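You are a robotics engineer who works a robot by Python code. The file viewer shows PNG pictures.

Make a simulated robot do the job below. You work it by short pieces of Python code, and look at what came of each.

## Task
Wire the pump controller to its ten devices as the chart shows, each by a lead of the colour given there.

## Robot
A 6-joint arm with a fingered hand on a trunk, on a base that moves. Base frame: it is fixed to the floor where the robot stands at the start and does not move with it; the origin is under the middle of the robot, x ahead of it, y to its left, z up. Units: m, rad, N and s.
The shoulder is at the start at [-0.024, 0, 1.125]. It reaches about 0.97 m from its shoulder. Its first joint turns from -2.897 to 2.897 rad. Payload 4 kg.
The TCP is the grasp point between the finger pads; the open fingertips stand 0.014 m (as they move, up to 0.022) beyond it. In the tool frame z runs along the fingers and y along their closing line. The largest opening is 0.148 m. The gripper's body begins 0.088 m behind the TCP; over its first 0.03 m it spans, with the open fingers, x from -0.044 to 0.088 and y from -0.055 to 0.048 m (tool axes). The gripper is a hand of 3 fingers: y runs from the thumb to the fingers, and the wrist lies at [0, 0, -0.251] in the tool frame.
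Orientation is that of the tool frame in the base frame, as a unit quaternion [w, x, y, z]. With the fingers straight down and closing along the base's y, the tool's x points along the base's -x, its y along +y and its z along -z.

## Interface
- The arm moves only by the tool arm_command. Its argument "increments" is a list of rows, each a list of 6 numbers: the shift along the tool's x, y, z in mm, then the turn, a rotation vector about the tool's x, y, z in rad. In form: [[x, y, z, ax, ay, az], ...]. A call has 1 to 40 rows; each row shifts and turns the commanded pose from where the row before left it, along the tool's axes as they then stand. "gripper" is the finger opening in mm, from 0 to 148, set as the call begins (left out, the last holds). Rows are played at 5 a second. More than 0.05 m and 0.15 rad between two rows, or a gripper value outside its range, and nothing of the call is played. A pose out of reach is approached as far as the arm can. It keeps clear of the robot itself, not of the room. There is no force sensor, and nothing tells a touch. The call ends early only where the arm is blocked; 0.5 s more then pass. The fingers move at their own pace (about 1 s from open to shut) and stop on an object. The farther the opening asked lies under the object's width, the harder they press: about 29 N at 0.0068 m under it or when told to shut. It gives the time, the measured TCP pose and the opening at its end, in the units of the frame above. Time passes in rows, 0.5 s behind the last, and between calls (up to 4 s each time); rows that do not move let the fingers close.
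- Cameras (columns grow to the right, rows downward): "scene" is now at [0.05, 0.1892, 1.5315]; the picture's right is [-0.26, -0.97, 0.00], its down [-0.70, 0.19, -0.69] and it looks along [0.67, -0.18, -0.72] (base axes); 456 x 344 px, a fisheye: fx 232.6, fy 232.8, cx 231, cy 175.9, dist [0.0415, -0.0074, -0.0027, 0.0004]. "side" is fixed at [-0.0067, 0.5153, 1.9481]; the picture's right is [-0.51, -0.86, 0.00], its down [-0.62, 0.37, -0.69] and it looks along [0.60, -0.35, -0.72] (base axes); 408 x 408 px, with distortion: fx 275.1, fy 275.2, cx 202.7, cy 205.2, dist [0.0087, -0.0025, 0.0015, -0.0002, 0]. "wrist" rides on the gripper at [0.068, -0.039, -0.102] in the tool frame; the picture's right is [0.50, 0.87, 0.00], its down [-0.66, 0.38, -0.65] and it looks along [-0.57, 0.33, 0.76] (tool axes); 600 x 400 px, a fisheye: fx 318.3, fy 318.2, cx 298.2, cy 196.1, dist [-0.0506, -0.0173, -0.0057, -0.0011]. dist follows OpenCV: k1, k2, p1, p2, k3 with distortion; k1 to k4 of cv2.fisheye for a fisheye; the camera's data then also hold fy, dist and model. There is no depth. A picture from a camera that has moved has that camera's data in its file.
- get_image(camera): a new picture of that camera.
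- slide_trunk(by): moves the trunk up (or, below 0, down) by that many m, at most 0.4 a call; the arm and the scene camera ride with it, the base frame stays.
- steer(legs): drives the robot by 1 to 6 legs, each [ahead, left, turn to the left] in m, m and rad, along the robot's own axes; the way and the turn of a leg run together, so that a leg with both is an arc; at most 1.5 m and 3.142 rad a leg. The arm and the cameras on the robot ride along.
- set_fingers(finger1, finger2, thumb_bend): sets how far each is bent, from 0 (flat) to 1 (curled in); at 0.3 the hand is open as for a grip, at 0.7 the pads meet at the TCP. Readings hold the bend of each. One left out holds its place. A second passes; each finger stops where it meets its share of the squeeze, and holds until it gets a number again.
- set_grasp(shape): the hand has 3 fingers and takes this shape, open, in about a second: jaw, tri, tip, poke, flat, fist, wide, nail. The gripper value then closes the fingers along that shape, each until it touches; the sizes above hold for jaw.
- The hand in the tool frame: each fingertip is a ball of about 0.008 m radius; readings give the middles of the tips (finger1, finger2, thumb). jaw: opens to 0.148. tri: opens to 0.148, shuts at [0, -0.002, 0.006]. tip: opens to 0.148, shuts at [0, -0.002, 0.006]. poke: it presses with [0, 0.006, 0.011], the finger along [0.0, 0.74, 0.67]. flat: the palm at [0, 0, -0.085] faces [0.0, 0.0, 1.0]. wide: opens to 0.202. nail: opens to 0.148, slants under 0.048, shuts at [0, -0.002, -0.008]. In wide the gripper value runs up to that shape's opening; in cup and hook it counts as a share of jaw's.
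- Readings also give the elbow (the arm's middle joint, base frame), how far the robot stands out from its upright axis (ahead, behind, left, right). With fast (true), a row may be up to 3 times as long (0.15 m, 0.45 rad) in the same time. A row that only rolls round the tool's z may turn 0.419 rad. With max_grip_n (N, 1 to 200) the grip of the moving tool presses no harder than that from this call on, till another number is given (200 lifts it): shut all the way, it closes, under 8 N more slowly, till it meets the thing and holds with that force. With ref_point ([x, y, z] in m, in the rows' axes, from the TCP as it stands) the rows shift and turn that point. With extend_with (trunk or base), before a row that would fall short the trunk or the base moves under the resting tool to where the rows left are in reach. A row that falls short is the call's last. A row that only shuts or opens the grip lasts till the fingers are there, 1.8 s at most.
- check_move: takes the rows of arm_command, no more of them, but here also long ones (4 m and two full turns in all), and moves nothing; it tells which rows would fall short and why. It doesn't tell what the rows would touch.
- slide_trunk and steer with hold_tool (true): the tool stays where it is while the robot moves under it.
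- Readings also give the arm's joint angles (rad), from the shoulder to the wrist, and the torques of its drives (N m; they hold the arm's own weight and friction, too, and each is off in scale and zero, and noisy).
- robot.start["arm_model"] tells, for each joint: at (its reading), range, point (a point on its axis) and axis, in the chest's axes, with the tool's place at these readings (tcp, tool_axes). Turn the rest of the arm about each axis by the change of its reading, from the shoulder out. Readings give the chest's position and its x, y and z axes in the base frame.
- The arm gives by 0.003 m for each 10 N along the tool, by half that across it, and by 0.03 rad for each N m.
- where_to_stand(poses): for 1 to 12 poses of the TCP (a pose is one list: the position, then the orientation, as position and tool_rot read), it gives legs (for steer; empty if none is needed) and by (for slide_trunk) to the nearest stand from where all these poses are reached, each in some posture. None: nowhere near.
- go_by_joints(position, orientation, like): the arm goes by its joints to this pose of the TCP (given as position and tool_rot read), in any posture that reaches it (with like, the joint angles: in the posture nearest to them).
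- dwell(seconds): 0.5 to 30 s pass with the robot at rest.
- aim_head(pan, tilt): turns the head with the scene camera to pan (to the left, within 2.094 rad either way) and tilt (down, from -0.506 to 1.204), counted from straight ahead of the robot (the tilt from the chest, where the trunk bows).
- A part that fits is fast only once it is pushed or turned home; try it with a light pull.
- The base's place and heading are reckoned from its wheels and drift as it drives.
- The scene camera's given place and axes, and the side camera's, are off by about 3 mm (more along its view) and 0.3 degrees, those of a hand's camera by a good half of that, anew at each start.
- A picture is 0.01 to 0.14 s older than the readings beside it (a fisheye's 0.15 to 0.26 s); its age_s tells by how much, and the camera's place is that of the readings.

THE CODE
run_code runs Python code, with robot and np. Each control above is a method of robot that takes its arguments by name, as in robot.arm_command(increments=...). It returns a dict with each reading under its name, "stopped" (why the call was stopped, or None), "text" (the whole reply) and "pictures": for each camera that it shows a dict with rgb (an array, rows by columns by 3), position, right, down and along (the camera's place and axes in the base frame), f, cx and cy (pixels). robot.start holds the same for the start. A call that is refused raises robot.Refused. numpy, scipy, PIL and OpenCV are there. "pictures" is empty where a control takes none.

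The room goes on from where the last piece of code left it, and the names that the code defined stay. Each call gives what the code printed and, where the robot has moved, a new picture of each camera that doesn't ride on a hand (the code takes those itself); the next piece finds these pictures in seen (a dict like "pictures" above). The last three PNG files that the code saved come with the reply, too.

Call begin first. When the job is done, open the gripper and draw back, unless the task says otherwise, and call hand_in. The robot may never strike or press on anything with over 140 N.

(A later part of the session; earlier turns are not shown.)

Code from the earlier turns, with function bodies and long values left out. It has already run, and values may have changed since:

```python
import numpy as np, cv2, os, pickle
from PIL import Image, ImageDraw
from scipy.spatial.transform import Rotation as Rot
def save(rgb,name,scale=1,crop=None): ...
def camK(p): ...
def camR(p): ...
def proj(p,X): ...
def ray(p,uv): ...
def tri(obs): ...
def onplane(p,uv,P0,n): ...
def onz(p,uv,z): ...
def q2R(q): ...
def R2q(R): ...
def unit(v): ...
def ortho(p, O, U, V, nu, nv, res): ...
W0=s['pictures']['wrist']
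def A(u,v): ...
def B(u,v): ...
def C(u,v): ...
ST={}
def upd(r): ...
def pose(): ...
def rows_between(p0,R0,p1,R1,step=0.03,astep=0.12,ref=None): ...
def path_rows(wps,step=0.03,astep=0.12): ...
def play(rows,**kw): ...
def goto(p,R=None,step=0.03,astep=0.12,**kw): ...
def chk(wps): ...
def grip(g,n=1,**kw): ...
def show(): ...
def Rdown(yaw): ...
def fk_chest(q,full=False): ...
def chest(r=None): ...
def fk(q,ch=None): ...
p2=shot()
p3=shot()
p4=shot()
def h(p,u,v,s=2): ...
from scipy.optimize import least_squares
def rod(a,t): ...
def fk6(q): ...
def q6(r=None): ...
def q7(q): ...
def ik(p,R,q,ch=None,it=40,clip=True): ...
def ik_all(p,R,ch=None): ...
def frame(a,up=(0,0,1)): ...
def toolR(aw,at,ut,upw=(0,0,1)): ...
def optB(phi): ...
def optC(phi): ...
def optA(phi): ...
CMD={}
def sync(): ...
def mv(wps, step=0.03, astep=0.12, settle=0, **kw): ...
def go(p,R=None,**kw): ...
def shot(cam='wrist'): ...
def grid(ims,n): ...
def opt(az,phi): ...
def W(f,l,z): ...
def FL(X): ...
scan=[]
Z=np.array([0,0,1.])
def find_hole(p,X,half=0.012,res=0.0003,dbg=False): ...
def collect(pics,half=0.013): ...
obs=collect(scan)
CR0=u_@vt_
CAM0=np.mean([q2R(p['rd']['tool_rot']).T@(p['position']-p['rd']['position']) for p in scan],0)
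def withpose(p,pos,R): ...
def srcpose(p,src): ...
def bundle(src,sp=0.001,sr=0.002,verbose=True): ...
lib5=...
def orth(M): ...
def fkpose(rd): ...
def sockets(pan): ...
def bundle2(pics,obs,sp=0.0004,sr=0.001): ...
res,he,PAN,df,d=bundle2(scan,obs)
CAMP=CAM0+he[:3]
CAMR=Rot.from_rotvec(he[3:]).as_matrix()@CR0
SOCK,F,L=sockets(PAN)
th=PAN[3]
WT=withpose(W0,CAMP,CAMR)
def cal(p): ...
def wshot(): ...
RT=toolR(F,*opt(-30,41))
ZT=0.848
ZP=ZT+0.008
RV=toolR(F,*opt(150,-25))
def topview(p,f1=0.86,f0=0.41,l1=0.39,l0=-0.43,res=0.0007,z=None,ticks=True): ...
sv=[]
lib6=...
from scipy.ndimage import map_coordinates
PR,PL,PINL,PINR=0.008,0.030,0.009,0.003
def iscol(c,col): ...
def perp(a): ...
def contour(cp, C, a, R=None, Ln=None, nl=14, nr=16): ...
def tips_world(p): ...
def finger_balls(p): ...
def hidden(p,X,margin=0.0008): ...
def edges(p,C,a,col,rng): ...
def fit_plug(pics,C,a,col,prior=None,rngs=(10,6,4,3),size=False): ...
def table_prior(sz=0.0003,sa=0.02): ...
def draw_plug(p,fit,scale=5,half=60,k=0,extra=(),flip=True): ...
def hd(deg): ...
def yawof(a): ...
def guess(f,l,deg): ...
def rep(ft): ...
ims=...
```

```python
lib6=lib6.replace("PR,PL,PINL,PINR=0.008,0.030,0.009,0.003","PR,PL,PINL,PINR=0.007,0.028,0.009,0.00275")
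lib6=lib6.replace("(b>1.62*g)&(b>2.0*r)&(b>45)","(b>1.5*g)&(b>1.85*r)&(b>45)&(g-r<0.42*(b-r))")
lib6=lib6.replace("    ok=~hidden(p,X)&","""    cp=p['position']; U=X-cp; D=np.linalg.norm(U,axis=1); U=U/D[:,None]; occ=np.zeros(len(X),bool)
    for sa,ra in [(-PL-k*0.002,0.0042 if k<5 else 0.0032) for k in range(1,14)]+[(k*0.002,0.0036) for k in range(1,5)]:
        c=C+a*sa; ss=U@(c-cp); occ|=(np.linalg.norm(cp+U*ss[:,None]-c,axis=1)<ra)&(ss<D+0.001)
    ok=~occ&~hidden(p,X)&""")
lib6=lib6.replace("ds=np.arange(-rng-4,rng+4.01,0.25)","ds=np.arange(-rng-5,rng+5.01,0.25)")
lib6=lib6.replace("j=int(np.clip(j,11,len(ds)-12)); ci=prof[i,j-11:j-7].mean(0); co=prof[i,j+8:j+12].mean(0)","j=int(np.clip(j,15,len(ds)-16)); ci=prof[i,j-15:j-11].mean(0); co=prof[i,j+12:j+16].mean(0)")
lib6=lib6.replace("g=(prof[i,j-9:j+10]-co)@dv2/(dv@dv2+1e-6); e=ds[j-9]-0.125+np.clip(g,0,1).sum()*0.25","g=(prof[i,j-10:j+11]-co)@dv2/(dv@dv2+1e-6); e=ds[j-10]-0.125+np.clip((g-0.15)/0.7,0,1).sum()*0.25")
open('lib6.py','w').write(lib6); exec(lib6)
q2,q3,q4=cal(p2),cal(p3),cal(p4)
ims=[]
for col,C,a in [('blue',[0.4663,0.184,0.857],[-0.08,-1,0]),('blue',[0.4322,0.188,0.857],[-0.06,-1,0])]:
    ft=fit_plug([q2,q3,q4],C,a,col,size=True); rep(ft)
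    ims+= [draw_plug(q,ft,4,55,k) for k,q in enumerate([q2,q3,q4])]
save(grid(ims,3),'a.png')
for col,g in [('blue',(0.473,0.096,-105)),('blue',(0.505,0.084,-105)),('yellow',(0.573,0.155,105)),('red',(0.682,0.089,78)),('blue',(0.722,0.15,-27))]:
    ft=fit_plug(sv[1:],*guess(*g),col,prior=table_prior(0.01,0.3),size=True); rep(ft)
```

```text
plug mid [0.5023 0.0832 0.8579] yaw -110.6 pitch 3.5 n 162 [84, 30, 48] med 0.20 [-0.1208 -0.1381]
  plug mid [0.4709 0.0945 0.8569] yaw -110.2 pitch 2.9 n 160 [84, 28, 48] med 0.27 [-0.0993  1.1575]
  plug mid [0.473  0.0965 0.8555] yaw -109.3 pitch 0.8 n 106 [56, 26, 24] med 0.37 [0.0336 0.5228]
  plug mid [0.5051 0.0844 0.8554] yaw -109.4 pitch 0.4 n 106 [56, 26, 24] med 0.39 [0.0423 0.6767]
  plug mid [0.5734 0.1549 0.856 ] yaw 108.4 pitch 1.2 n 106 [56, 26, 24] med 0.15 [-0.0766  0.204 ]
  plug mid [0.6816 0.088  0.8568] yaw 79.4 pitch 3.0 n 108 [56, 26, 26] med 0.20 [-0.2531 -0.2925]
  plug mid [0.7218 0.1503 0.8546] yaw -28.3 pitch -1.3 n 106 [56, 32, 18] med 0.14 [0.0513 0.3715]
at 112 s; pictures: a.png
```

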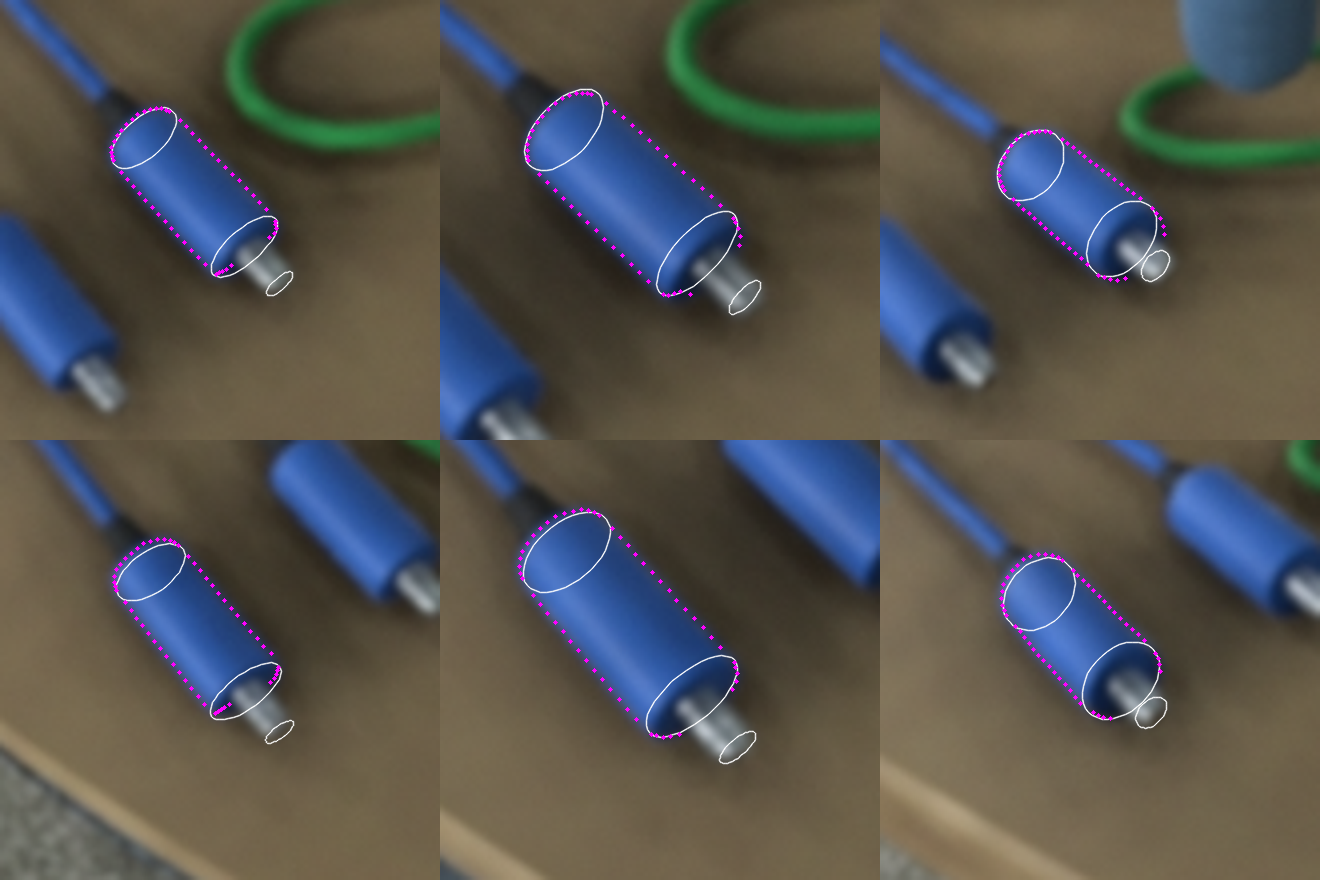

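```python
lib7=r'''
PL=0.029; PINL=0.0095; ZP=ZT+0.007
FD={k:np.array([np.cos(np.radians(a)),np.sin(np.radians(a)),0]) for k,a in(('finger1',30),('finger2',150),('thumb_bend',-90))}
FN=['finger1','finger2','thumb_bend']
def r2b(r): return float(np.interp(r,[0.008,0.0175,0.0257,0.036,0.060,0.082],[0.7,0.65,0.6,0.55,0.45,0.3]))
def tipat(k,r): return FD[k]*r+np.array([0,0,0.006])
def fingers(**kw): return upd(robot.set_fingers(**{k:float(v) for k,v in kw.items()}))
BIAS={'p':np.array([0.0013,-0.0002,-0.0011])}
def here(): return fkpose(ST['r'])
def err(p,R):
    t,Rm=here(); return (FL(t-p)*1000).round(1),(FL(Rot.from_matrix(Rm@R.T).as_rotvec())*1000).round(1)
def gof(wps,**kw):
    # waypoints in the measured (FK) frame
    return mv([(np.asarray(w[0])-BIAS['p'],)+tuple(w[1:]) for w in wps],**kw)
def graspA(sig,phi=38,rho=8,rf=0.008,rr=0.011,back=0.026):
    # returns names and the plug pose in the tool frame
    front='finger2'; rear,single=('finger1','thumb_bend') if sig>0 else('thumb_bend','finger1')
    a,u=opt(150+30*sig,phi); l=np.cross(u,a); u=u*np.cos(np.radians(rho))+sig*l*np.sin(np.radians(rho)); l=np.cross(u,a)
    C=tipat(rear,rr)-sig*l*0.015-u*0.001+a*back
    return dict(front=front,rear=rear,single=single,a=a,u=u,l=l,C=C,rf=rf,rr=rr,sig=sig)
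def tool_for(G,C,a,up=(0,0,1)):
    R=toolR(a,G['a'],G['u'],up); return C-R@G['C'],R
def inplug(G,X): v=np.asarray(X)-G['C']; return np.stack([v@G['a'],v@G['l'],v@G['u']],-1)*1000
'''
open('lib7.py','w').write(lib7); exec(lib7)
G=graspA(-1)
for k,r in((G['front'],0.008),(G['rear'],0.011),(G['single'],0.025)): print(k,inplug(G,tipat(k,r)))
ft=fit_plug(sv[2],*guess(0.727,0.296,8),'blue',prior=table_prior()); rep(ft)
t,R=tool_for(G,ft['C'],ft['a'])
print(ik_all(t,R),q6())
print(chk([(t+Z*0.08,R),(t,R)]))
```

```text
finger2 [-13.0337 -12.1047  10.823 ]
thumb_bend [-26. -15.   1.]
finger1 [-18.4932  16.0194   2.5631]
  plug mid [0.7263 0.2969 0.855 ] yaw 8.8 pitch -1.5 n 54 [28, 16, 10] med 0.14 [ 0.0111 -0.002 ]
[array([-0.5806,  0.6919,  1.5269, -1.1678,  0.462 ,  0.8039]), array([-0.5807,  0.692 ,  1.5267,  1.9742, -0.4623, -2.3381])] [-0.443  0.504  1.274  0.103  1.599 -0.627]
every row is in reach
fingertips at the last pose, as now bent (base frame): [[0.606, 0.525, 0.852], [0.703, 0.44, 0.911], [0.602, 0.385, 0.827]]
at 112 s; pictures: scene, side
```

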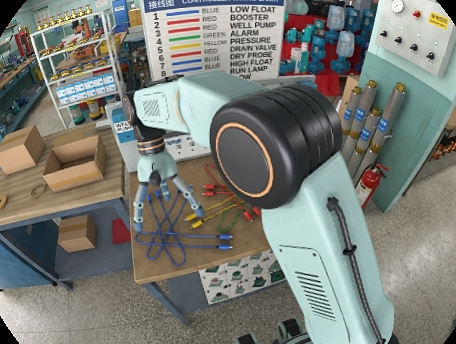

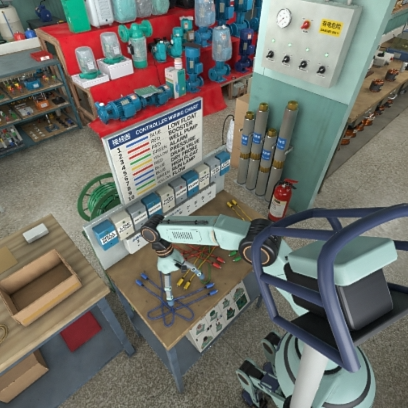

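```python
r=fingers(**{G['front']:r2b(0.008),G['rear']:r2b(0.011),G['single']:r2b(0.034)})
r=fingers(**{G['front']:r2b(0.008),G['rear']:r2b(0.011),G['single']:r2b(0.034)}); print(r['fingertips'],r['bend'])
gof([(t+Z*0.10,R),(t+Z*0.03,R)],settle=2); print(err(t+Z*0.03,R))
pa=wshot(); ft=fit_plug(pa,ft['C'],ft['a'],'blue',prior=table_prior()); rep(ft)
save(pa['rgb'][::-1,::-1],'a.png',2); save(draw_plug(pa,ft),'b.png'); print(ST['r']['fingertips'], inplug(G,ST['r']['fingertips']))
```

```text
[[0.0293, 0.017, 0.006], [-0.0066, 0.0034, 0.0067], [-0.0001, -0.0122, 0.0057]] [0.56, 0.7, 0.68]
(array([-1.9,  2.2,  0.6]), array([-3.8, -1.7, -1. ]))
  plug mid [0.7252 0.2962 0.8549] yaw 8.7 pitch 0.5 n 52 [28, 16, 8] med 0.11 [-0.0168  0.0017]
[[0.0293, 0.017, 0.006], [-0.0066, 0.0034, 0.0067], [-0.0001, -0.0122, 0.0057]] [[-18.4361  24.8138   1.3722]
 [-13.1415 -12.2557   9.8622]
 [-26.9642 -15.7318   0.7266]]
at 117 s; pictures: scene, side, a.png, b.png
```

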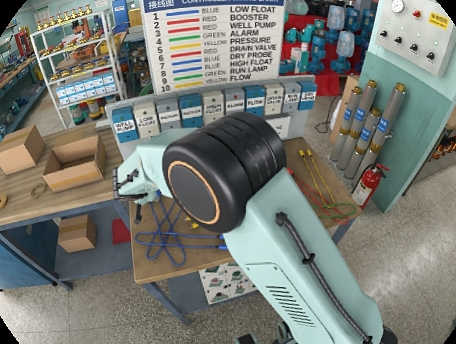

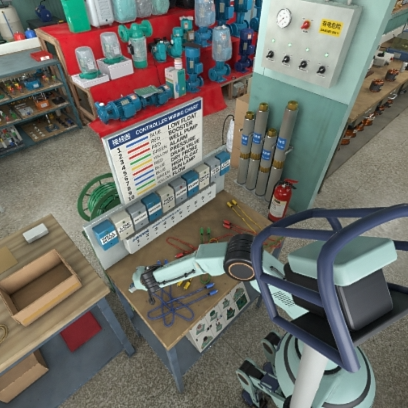

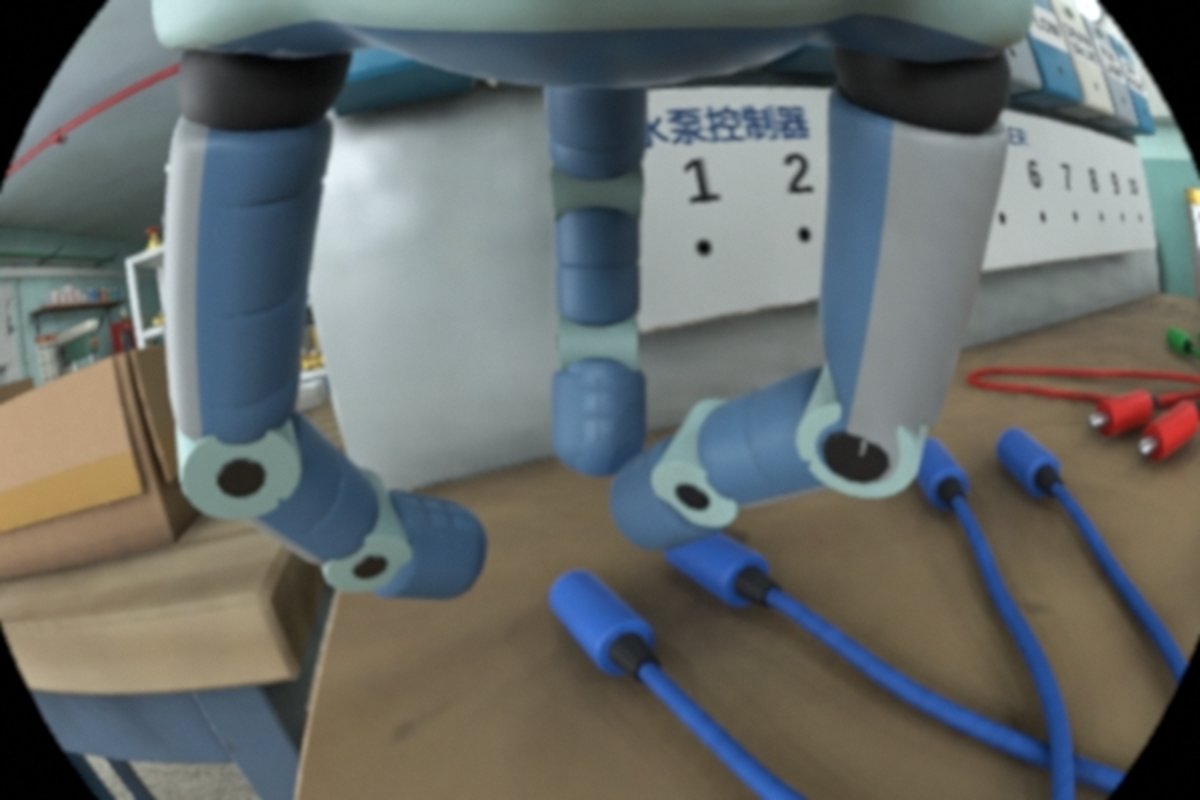

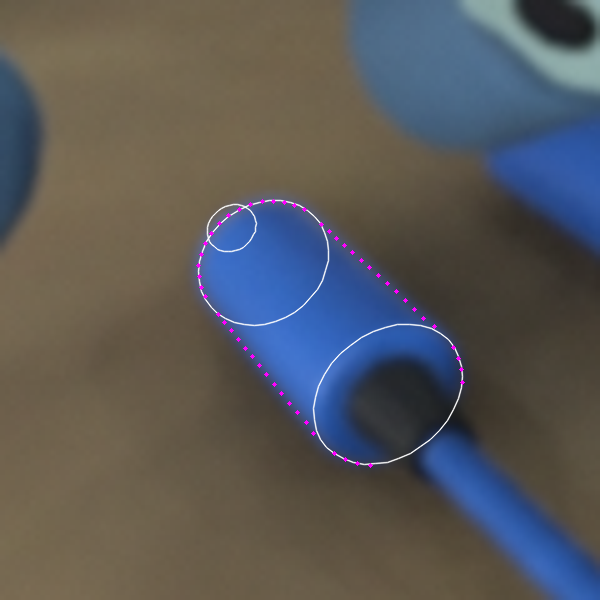

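```python
LOG=[]
def upd(r):
    if 'position' in r:
        ST['r']=r; LOG.append({k:v for k,v in r.items() if k not in('pictures','text')}); LOG[-1]['cmd']=dict(CMD)
    if r.get('stopped'): print('STOPPED:',r['stopped'])
    return r
for (u,v),x in (((691,496),0.009),((856,461),0.011)): print(onplane(WT,h(WT,1199-u,799-v)[1],[x,0,0],[1,0,0]))
print('fk-tcp',FL(here()[0]-pose()[0])*1000,'tcp-cmd',FL(pose()[0]-CMD['p'])*1000)
BIAS['p']=here()[0]-CMD['p']
t,R=tool_for(G,ft['C'],hd(yawof(ft['a'])))
t=t+G['sig']*np.cross(Z,ft['a'])*0.0015
for dz in (0.008,0.003,0.001,0.0,-0.001):
    gof([(t+Z*dz,R,0.008)],settle=1); print(dz,err(t+Z*dz,R),ST['r']['fingertips'],ST['r']['joint torques'])
pb=wshot(); save(pb['rgb'][::-1,::-1],'a.png',2)
```

```text
[ 0.009  -0.0228 -0.0131]
[ 0.011  -0.0444 -0.0393]
fk-tcp [-0.406   0.7845 -1.1311] tcp-cmd [-0.2365  0.8724  0.6717]
0.008 (array([ 1. , -0.1,  1.8]), array([ 4.3,  1. , -4.6])) [[0.0293, 0.017, 0.006], [-0.0066, 0.0034, 0.0067], [-0.0001, -0.0122, 0.0057]] [-1.91, -20.93, -0.83, -8.56, -0.22, 0.1, 0.02]
0.003 (array([1. , 0.4, 2.9]), array([ 3.9,  0.9, -3. ])) [[0.0293, 0.017, 0.006], [-0.0066, 0.0034, 0.0067], [-0.0001, -0.0122, 0.0057]] [-1.9, -21.12, -0.8, -8.0, -0.33, 0.06, 0.09]
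0.001 (array([ 1.1, -0.7,  1.4]), array([ 2.2,  2. , -2.9])) [[0.0293, 0.0162, 0.0048], [-0.0066, 0.0034, 0.0067], [-0.0001, -0.0111, 0.0049]] [-2.58, -19.68, -0.91, -7.71, -0.16, 0.03, 0.05]
0.0 (array([ 0.8, -0.6,  2.1]), array([ 4.5,  0.6, -3.4])) [[0.0286, 0.0164, 0.0062], [-0.0066, 0.0034, 0.0067], [-0.0008, -0.0121, 0.005]] [-1.88, -16.96, -0.61, -4.89, 0.08, 0.08, 0.12]
-0.001 (array([ 1.1, -2.5,  4.2]), array([ 2.7,  0.5, -3.9])) [[0.0286, 0.0164, 0.0062], [-0.0066, 0.0034, 0.0067], [0.0003, -0.0107, 0.0068]] [-2.1, -15.75, -0.73, -5.11, 0.03, -0.34, 0.14]
at 121 s; pictures: scene, side, a.png
```

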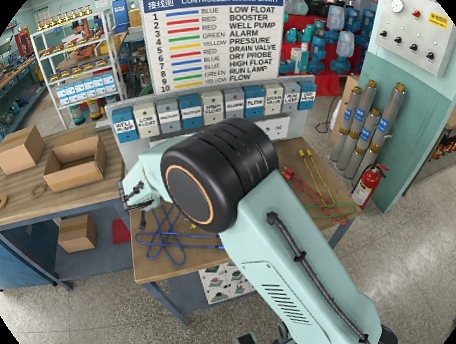

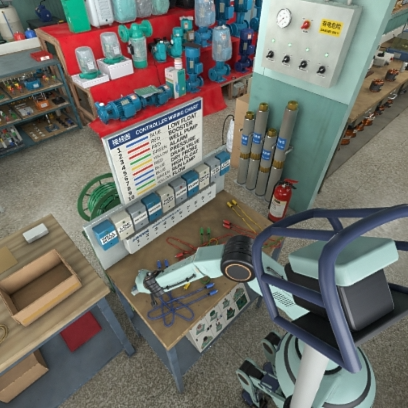

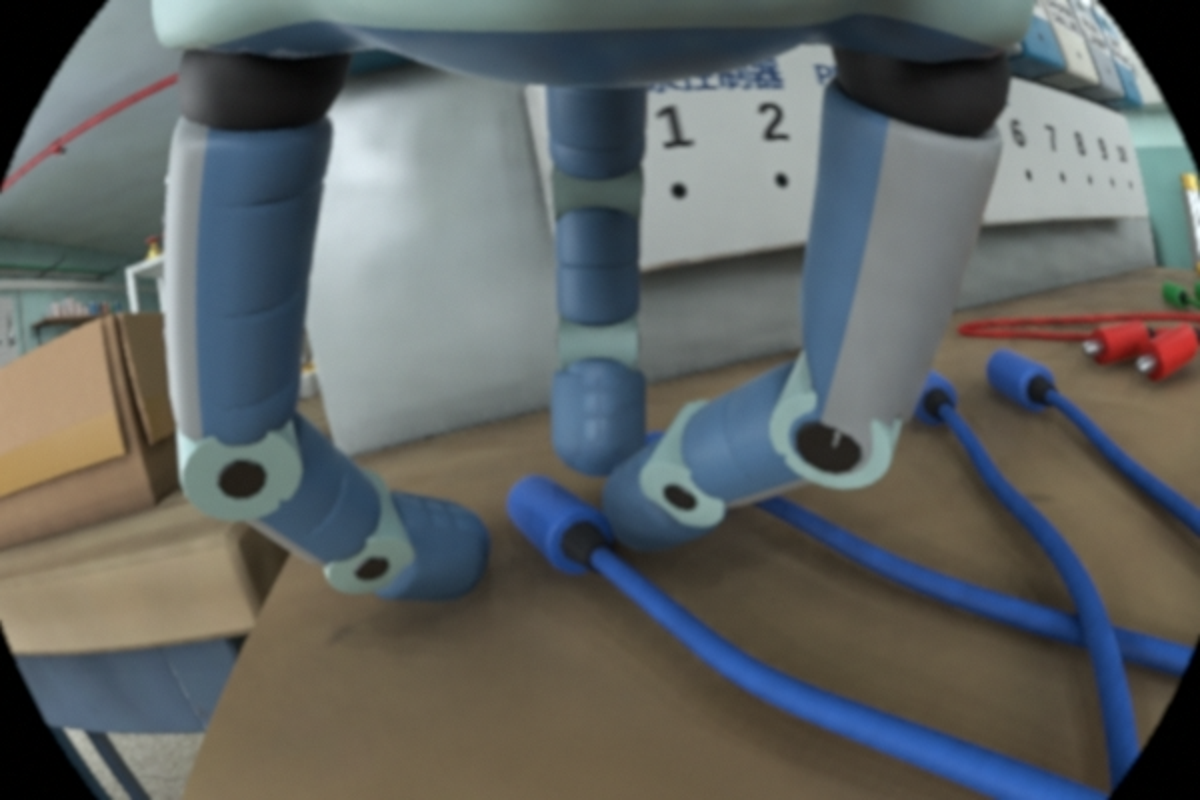

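```python
def inhand(p,ft,G):
    t_,R_=p['tool']; C=R_.T@(ft['C']-t_); a=R_.T@ft['a']
    print('  in hand: C',inplug(G,C).round(1),'yaw %.1f pitch %.1f'%(np.degrees(np.arcsin(a@G['l'])),np.degrees(np.arcsin(a@G['u']))),'n',ft['n'],ft['kinds'],'med %.2f'%ft['med'])
    v=np.array(p['rd']['fingertips'])-C; s_=v@a; print('  tips: along',(s_*1000).round(1),'dist',(np.linalg.norm(v-s_[:,None]*a,axis=1)*1000).round(1))
    return C,a
fb=fit_plug(pb,ft['C'],ft['a'],'blue',prior=table_prior()); rep(fb); inhand(pb,fb,G)
gof([(t+Z*0.001,R,0.008)],settle=1)
r=fingers(**{G['single']:0.72}); print(r['fingertips'],r['bend'],r['joint torques'])
pc=wshot(); fc=fit_plug(pc,fb['C'],fb['a'],'blue',prior=table_prior(0.001,0.1)); rep(fc); inhand(pc,fc,G)
r=grip_hold=upd(robot.dwell(seconds=1)); print(r['fingertips'],r['bend'],r['joint torques'])
pd=wshot(); fd=fit_plug(pd,fc['C'],fc['a'],'blue',prior=table_prior(0.001,0.1)); rep(fd); inhand(pd,fd,G)
save(np.hstack([draw_plug(pb,fb,4),draw_plug(pc,fc,4),draw_plug(pd,fd,4)]),'b.png'); save(pd['rgb'][::-1,::-1],'a.png',2)
```

```text
plug mid [0.7303 0.2937 0.8536] yaw 9.0 pitch 0.9 n 51 [28, 16, 7] med 0.11 [-0.015   0.0011]
  in hand: C [ 3.8  1.  -4.5] yaw 0.5 pitch 0.9 n 51 [28, 16, 7] med 0.11
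  tips: along [-22.  -16.9 -29.3] dist [23.8 19.7 16.4]
[[0.0076, 0.0068, 0.0062], [-0.0066, 0.0034, 0.0067], [-0.0004, -0.0137, 0.0059]] [0.69, 0.7, 0.67] [-0.83, -15.76, -0.7, -4.35, 0.09, 0.3, 0.14]
  plug mid [0.73   0.2834 0.8546] yaw -14.8 pitch 1.5 n 10 [2, 0, 8] med 0.18 [-0.0025  0.    ]
  in hand: C [  0.4 -15.4  -4.4] yaw -23.3 pitch 1.5 n 10 [2, 0, 8] med 0.18
  tips: along [-22.1 -13.3 -25.2] dist [13.8 14.9 13.5]
[[0.0078, 0.0067, 0.0065], [-0.0066, 0.0034, 0.0067], [0.0002, -0.016, 0.0068]] [0.69, 0.7, 0.67] [-0.9, -16.2, -0.78, -3.91, 0.15, 0.38, 0.07]
  plug mid [0.7294 0.2845 0.8544] yaw -9.9 pitch -0.5 n 13 [6, 0, 7] med 0.14 [-0.0031 -0.    ]
  in hand: C [  0.3 -13.   -5.2] yaw -18.5 pitch -0.5 n 13 [6, 0, 7] med 0.14
  tips: along [-20.8 -13.1 -26.3] dist [13.3 15.4 14.2]
at 124 s; pictures: scene, side, b.png, a.png
```

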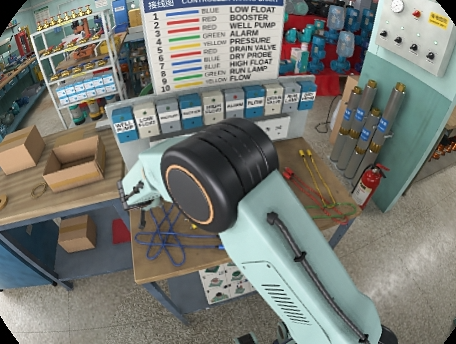

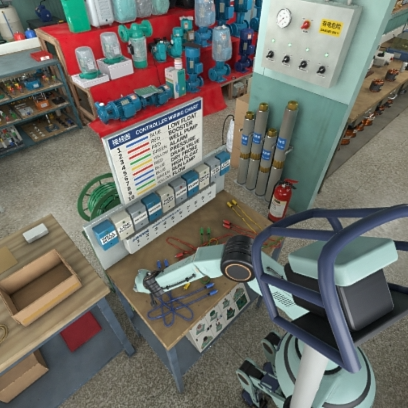

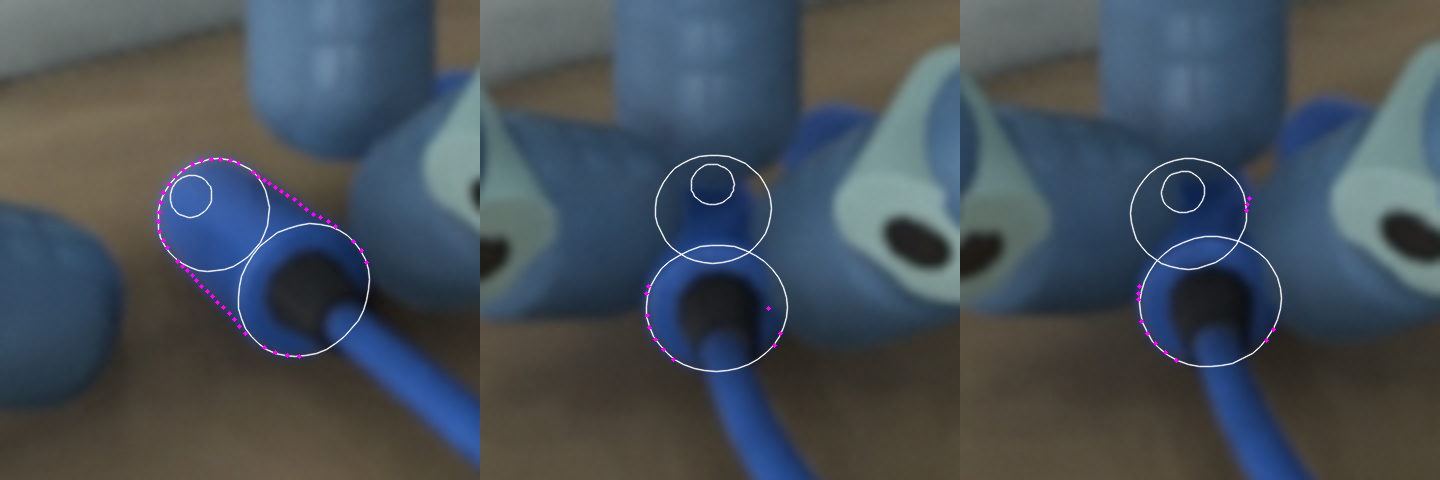

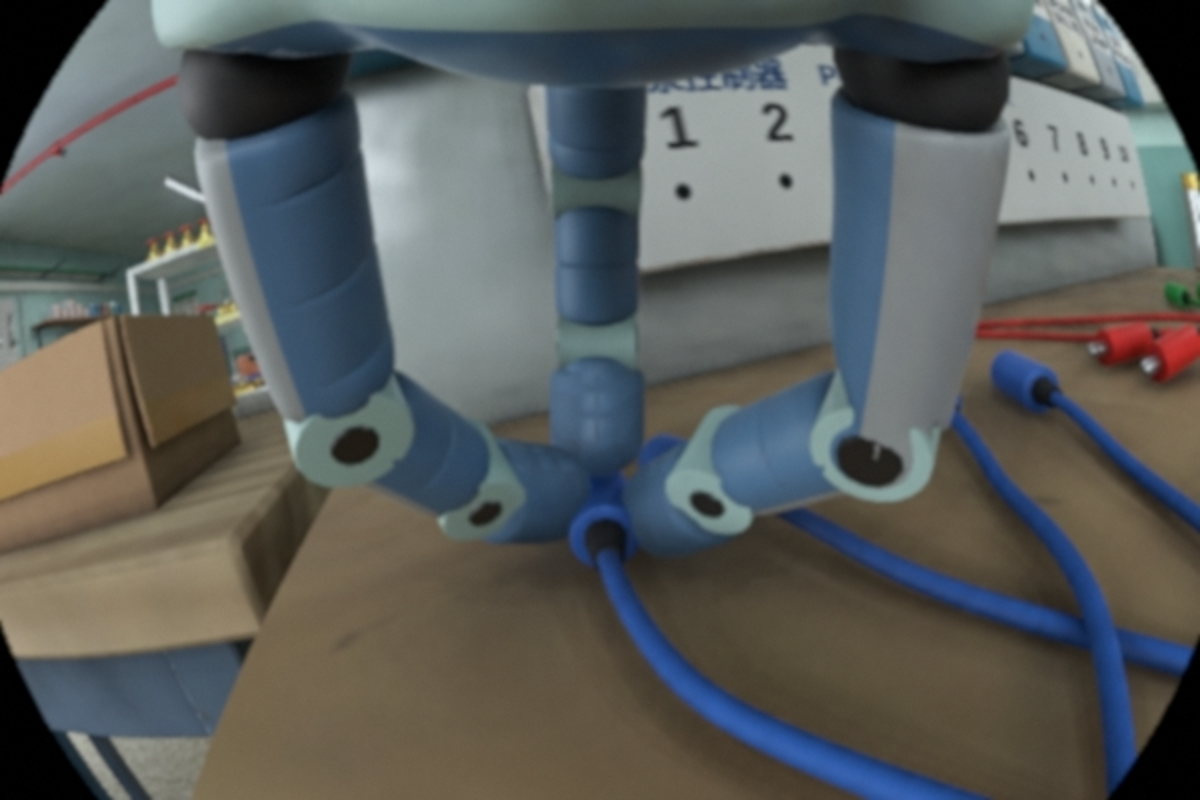

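```python
ims=[pd['rgb']]
for dz in (0.008,0.03):
    go(CMD['p']+Z*(dz if dz<0.01 else dz-0.008),step=0.008,settle=2); print(ST['r']['fingertips'],ST['r']['joint torques']); pe=wshot(); ims.append(pe['rgb'])
upd(robot.dwell(seconds=4)); pf=wshot(); ims.append(pf['rgb']); print(ST['r']['fingertips'])
save(grid([i[::-1,::-1][190:330,210:390] for i in ims],2),'a.png',4)
```

```text
[[0.0035, 0.0016, 0.0045], [-0.0092, 0.0038, 0.005], [-0.0001, -0.018, 0.0091]] [-1.93, -19.79, -0.76, -6.82, -0.08, 0.07, 0.01]
[[0.0013, -0.0031, 0.002], [-0.0085, 0.0046, 0.0054], [0.0004, -0.0157, 0.0094]] [-2.04, -20.66, -0.71, -8.33, -0.31, 0.07, 0.1]
[[0.0013, -0.0031, 0.002], [-0.0085, 0.0046, 0.0054], [0.0004, -0.0157, 0.0094]]
at 130 s; pictures: scene, side, a.png
```

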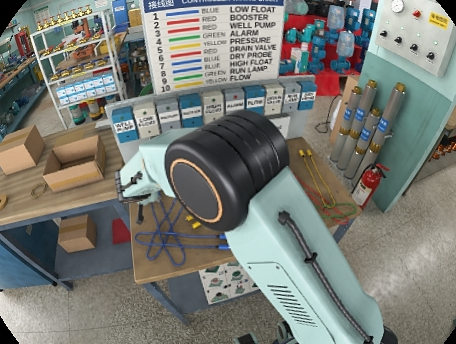

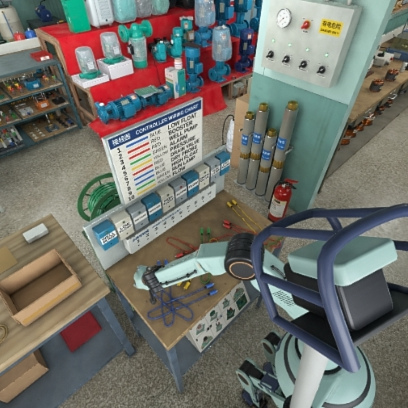

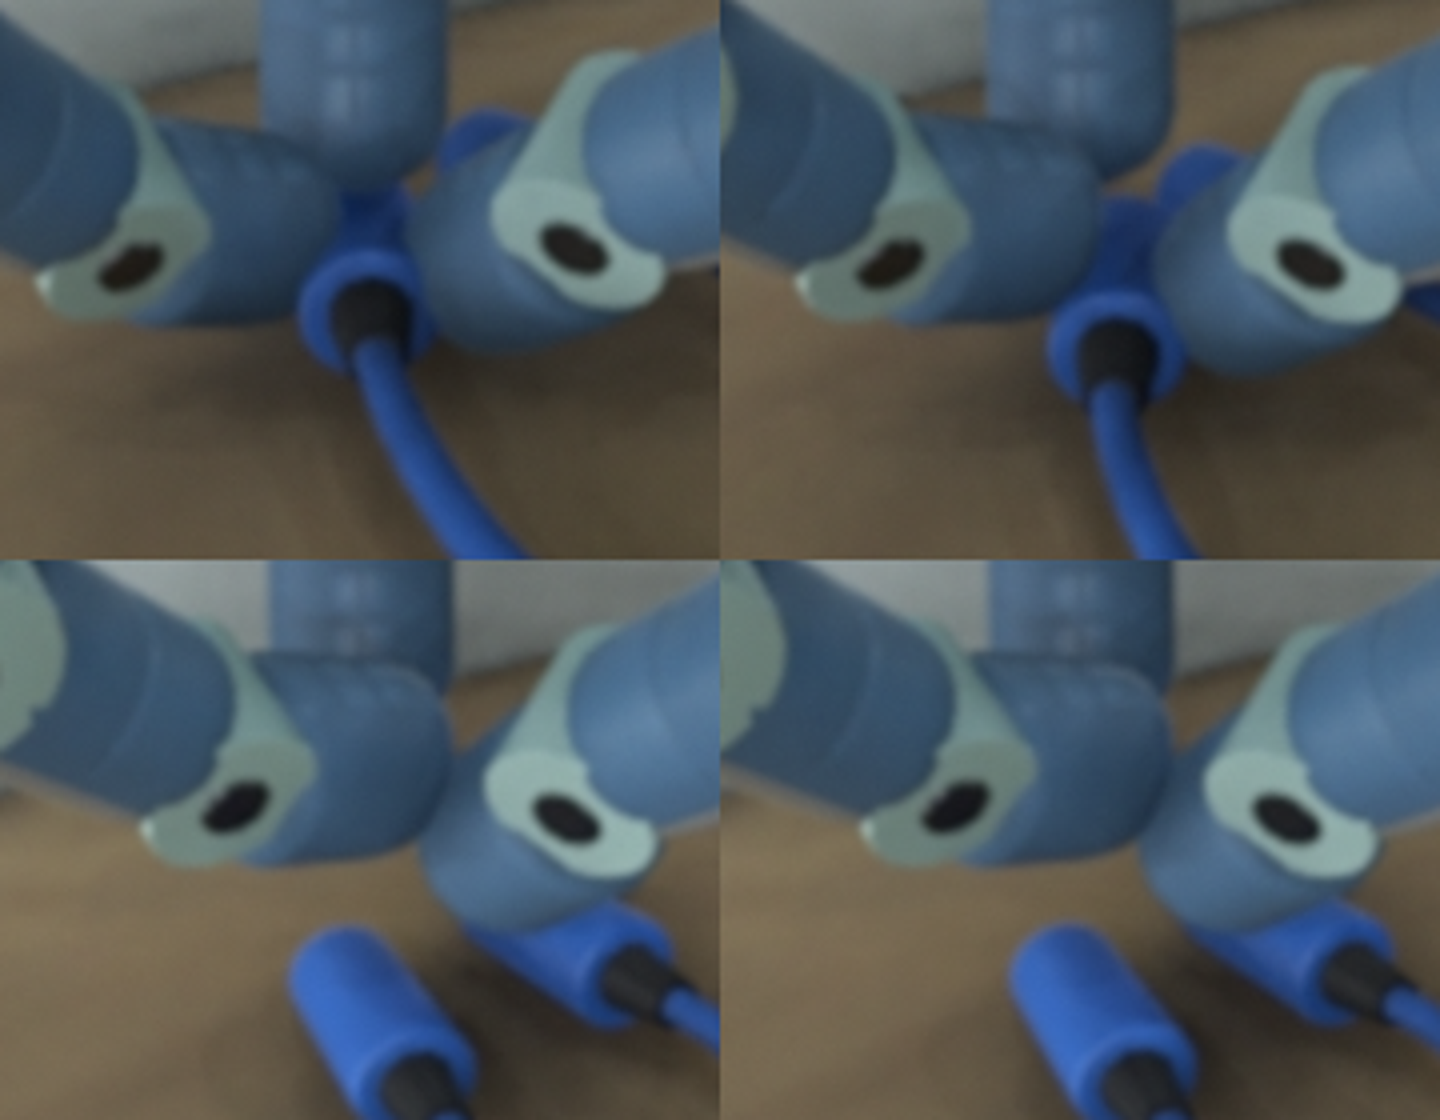

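```python
upd(robot.set_grasp(shape='nail')) if False else None
go(CMD['p']+Z*0.10)
go(W(0.55,0.2,1.2),toolR(F,*opt(150,0)))
upd(robot.set_grasp(shape='nail')); grip(30,2)
upd(robot.aim_head(pan=0.0,tilt=0.45))
ps=shot('scene'); print(FL(ps['position']),FL(ps['along']))
Rl=toolR(F,*opt(180,0))
tp=ps['position']+ps['along']*0.2; print(FL(tp))
print(chk([(tp,Rl)]), ik_all(tp,Rl))
```

```text
[0.19   0.1969 1.4999] [ 0.9006 -0.0131 -0.4344]
[0.3701 0.1942 1.413 ]
would fall short: row 1 (row 1: joint 5 at its end (1 is at the shoulder); short by 0.07 m and 0.14 rad; the last pose is in reach with the trunk moved by 0.05 m; with extend_with the robot looks for a place from which the rows are in reach)
fingertips at the last pose, as now bent (base frame): [[0.292, 0.282, 1.422], [0.331, 0.291, 1.422], [0.32, 0.253, 1.422]] []
at 139 s; pictures: scene, side
```

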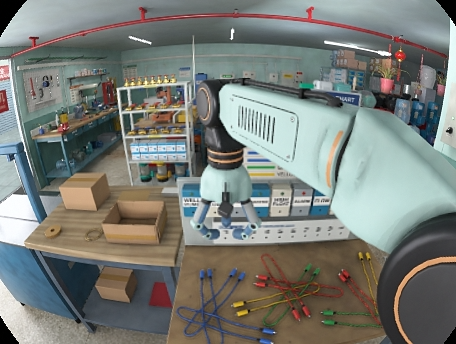

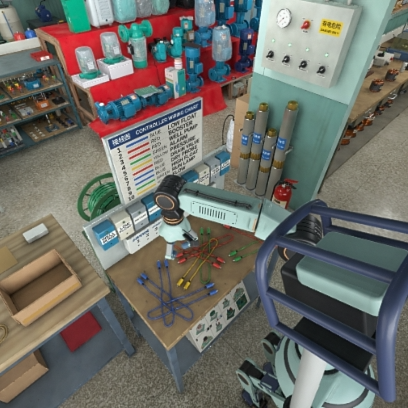

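```python
al=ps['along']; zt=L.copy(); xt=unit(al-(al@zt)*zt); Rl=np.array([xt,np.cross(zt,xt),zt]).T
tp=ps['position']+al*0.19
for sg in(1,-1):
    R_=Rl@np.diag([sg,sg,1]); print(sg,ik_all(tp,R_)); print(chk([(W(0.5,0.2,1.35),R_),(tp,R_)]))
```

```text
1 [array([ 0.1881, -0.4495,  2.0072,  1.571 ,  1.7729,  1.8593]), array([ 0.1881, -0.4494,  2.0072, -1.5706, -1.7731, -1.2824])]
would fall short: row 1, 2, 3 (row 1: joint 5 at its end (1 is at the shoulder); short by 0.057 m and 1.1 rad; another posture of the arm reaches the last pose; with extend_with the robot looks for a place from which the rows are in reach)
fingertips at the last pose, as now bent (base frame): [[0.32, 0.269, 1.398], [0.285, 0.26, 1.417], [0.317, 0.268, 1.439]]
-1 [array([ 0.1881, -0.4495,  2.0072,  1.571 ,  1.7729, -1.2823]), array([ 0.1881, -0.4493,  2.0072, -1.5706, -1.7731,  1.8591])]
every row is in reach
fingertips at the last pose, as now bent (base frame): [[0.295, 0.263, 1.437], [0.33, 0.271, 1.419], [0.298, 0.263, 1.397]]
at 139 s; pictures: scene, side
```

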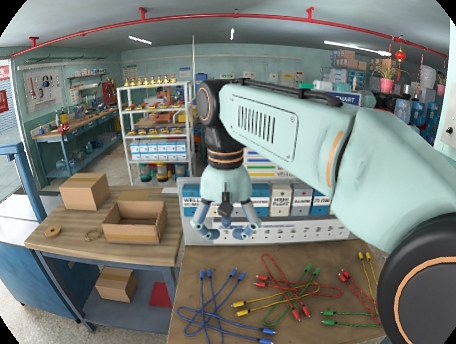

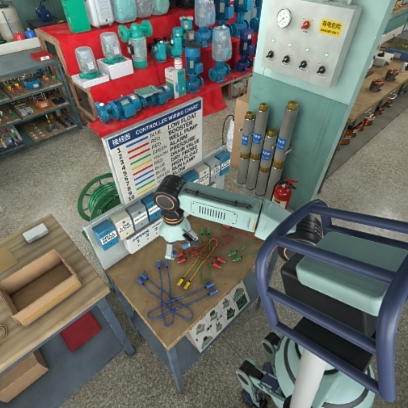

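```python
R_=Rl@np.diag([-1,-1,1])
mv([(W(0.5,0.2,1.35),R_),(tp+L*0.02,R_)],settle=1)
ims=[]
def hshot():
    p=shot('scene'); c=proj(p,pose()[0]-L*0.025); im=Image.fromarray(p['rgb']).crop((int(c[0]-70),int(c[1]-95),int(c[0]+70),int(c[1]+95))).resize((560,760),Image.BICUBIC); return np.array(im),p
grip(40,4); im,pn=hshot(); ims.append(im)
upd(robot.set_grasp(shape='jaw')); grip(25,6); im,pj=hshot(); ims.append(im)
fingers(thumb_bend=0.85,finger1=0.55,finger2=0.55); im,pk=hshot(); ims.append(im)
save(np.hstack(ims),'a.png')
```

```text
at 151 s; pictures: scene, side, a.png
```

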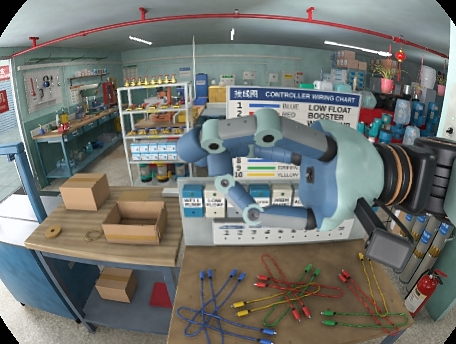

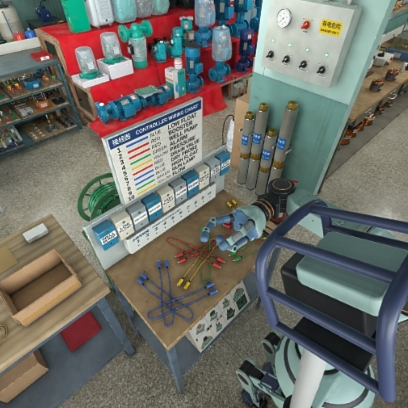

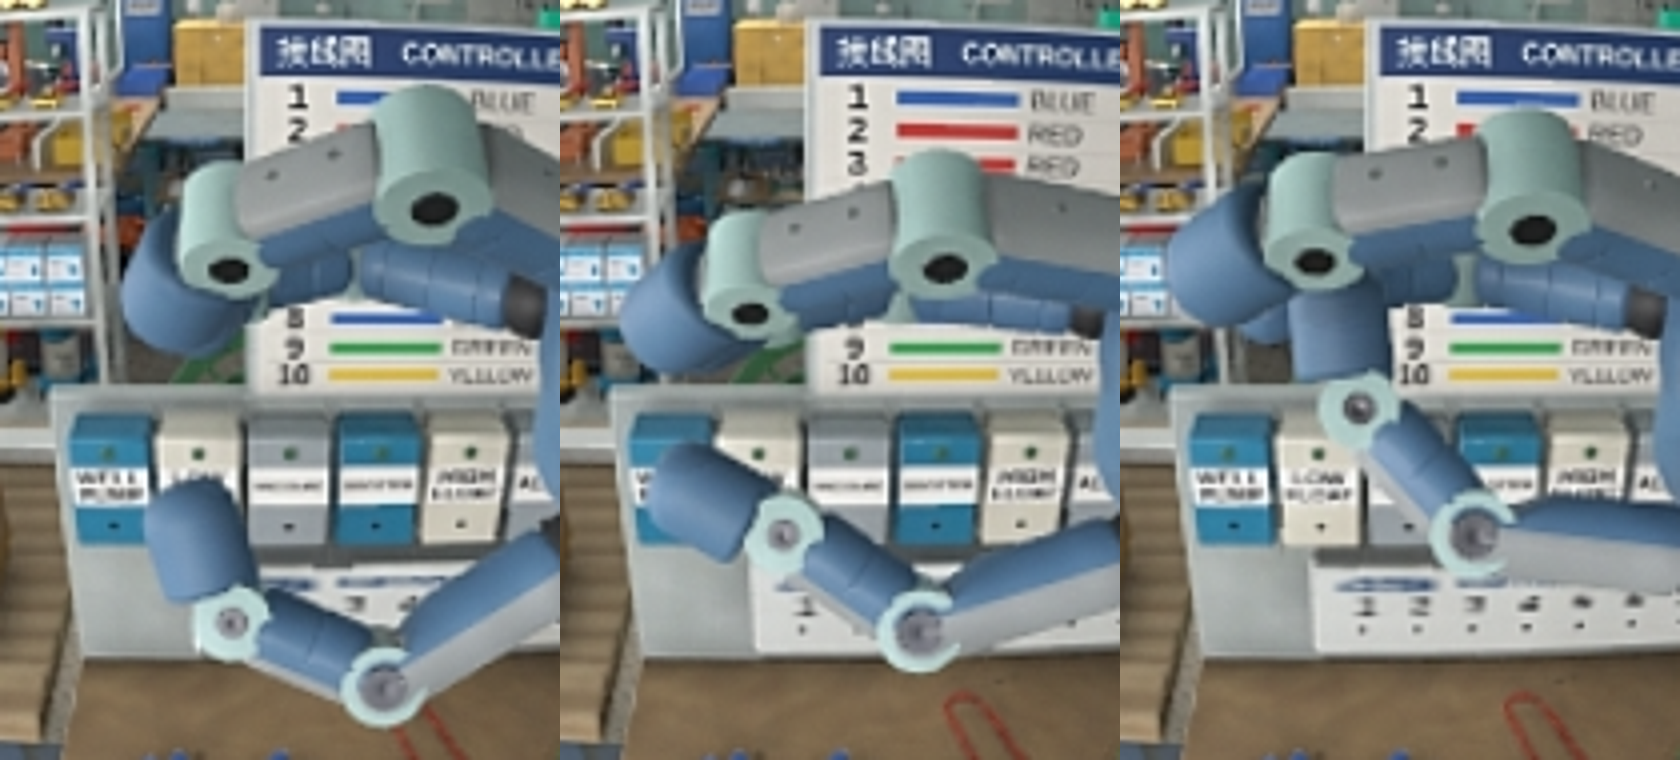

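```python
ims=[]
for p in (pn,pj,pk):
    t_,R_=fkpose(p['rd']); res=0.00015
    O=t_+R_@np.array([0,-0.075,-0.06]); im=ortho(p,O,R_[:,1],R_[:,2],650,560,res).copy()
    tip=np.array(p['rd']['fingertips'][2]); c=(int((tip[1]+0.075)/res),int((tip[2]+0.06)/res))
    cv2.circle(im,c,int(0.008/res),(255,255,0),1); cv2.circle(im,c,2,(255,255,0),-1)
    for y in np.arange(-0.07,0.03,0.01):
        for z in np.arange(-0.05,0.03,0.01): cv2.drawMarker(im,(int((y+0.075)/res),int((z+0.06)/res)),(255,0,0) if abs(y)>1e-6 and abs(z)>1e-6 else (0,255,0),cv2.MARKER_CROSS,6)
    ims.append(im); print(tip)
save(grid(ims,2),'a.png')
```

```text
[ 0.0004 -0.0284 -0.0085]
[-0.0003 -0.0194  0.0069]
[-0.0007  0.016  -0.0168]
at 151 s; pictures: a.png
```

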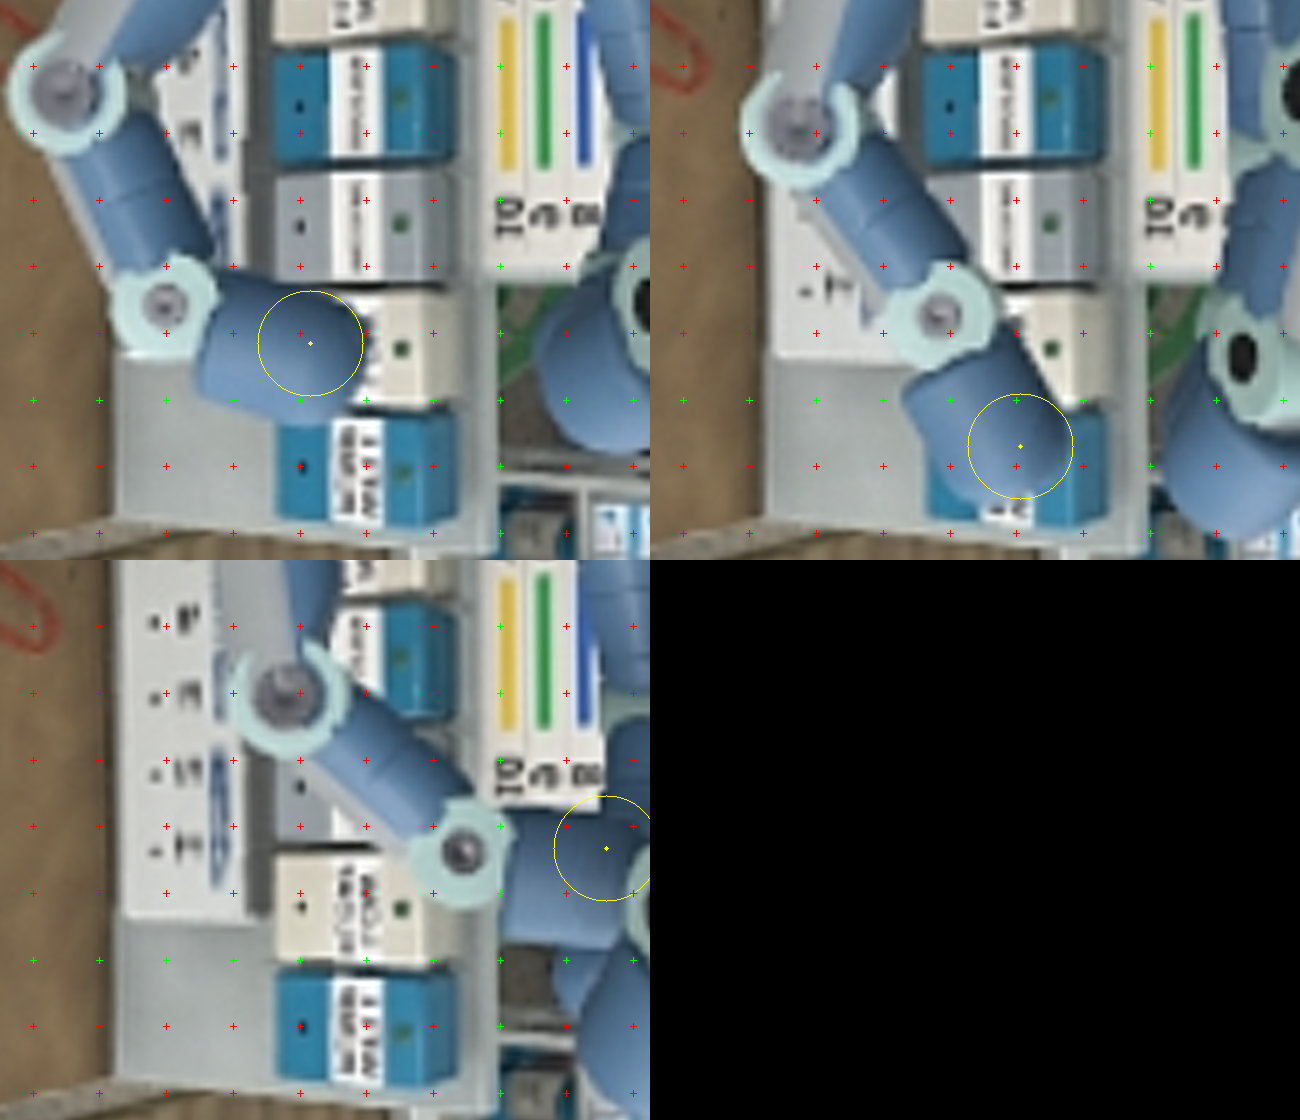

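```python
mv([(W(0.5,0.2,1.35),R_),(W(0.58,0.22,1.15),toolR(F,*opt(150,0)))])
r=fingers(finger1=0.55,finger2=0.55,thumb_bend=1.0)
def graspC(phi=20,back=0.021,r=0.0165,hz=0.003):
    a,u=optC(phi); l=np.cross(u,a); P=np.array([0,r/2,0.006])
    return dict(a=a,u=u,l=l,C=P+a*back-u*hz,P=P)
G=graspC()
r=fingers(finger1=r2b(0.024),finger2=r2b(0.024)); print(r['fingertips'],inplug(G,r['fingertips']))
t,R=tool_for(G,*guess(0.73,0.29,8))
gof([(t+Z*0.12,R),(t+Z*0.04,R)],settle=2); print(err(t+Z*0.04,R))
pa=wshot(); save(pa['rgb'][::-1,::-1],'a.png',2); save(topview(pa,0.80,0.64,0.36,0.2,0.0002),'b.png')
```

```text
[[0.0223, 0.0121, 0.0055], [-0.0208, 0.013, 0.006], [0.0001, 0.0284, -0.0385]] [[-17.5532  22.3      4.7866]
 [-16.5365 -20.8      4.6246]
 [-17.2851   0.1     51.708 ]]
(array([ 1.3, -0.5,  4.2]), array([ 3. , -4.8, -1.4]))
at 160 s; pictures: scene, side, a.png, b.png
```

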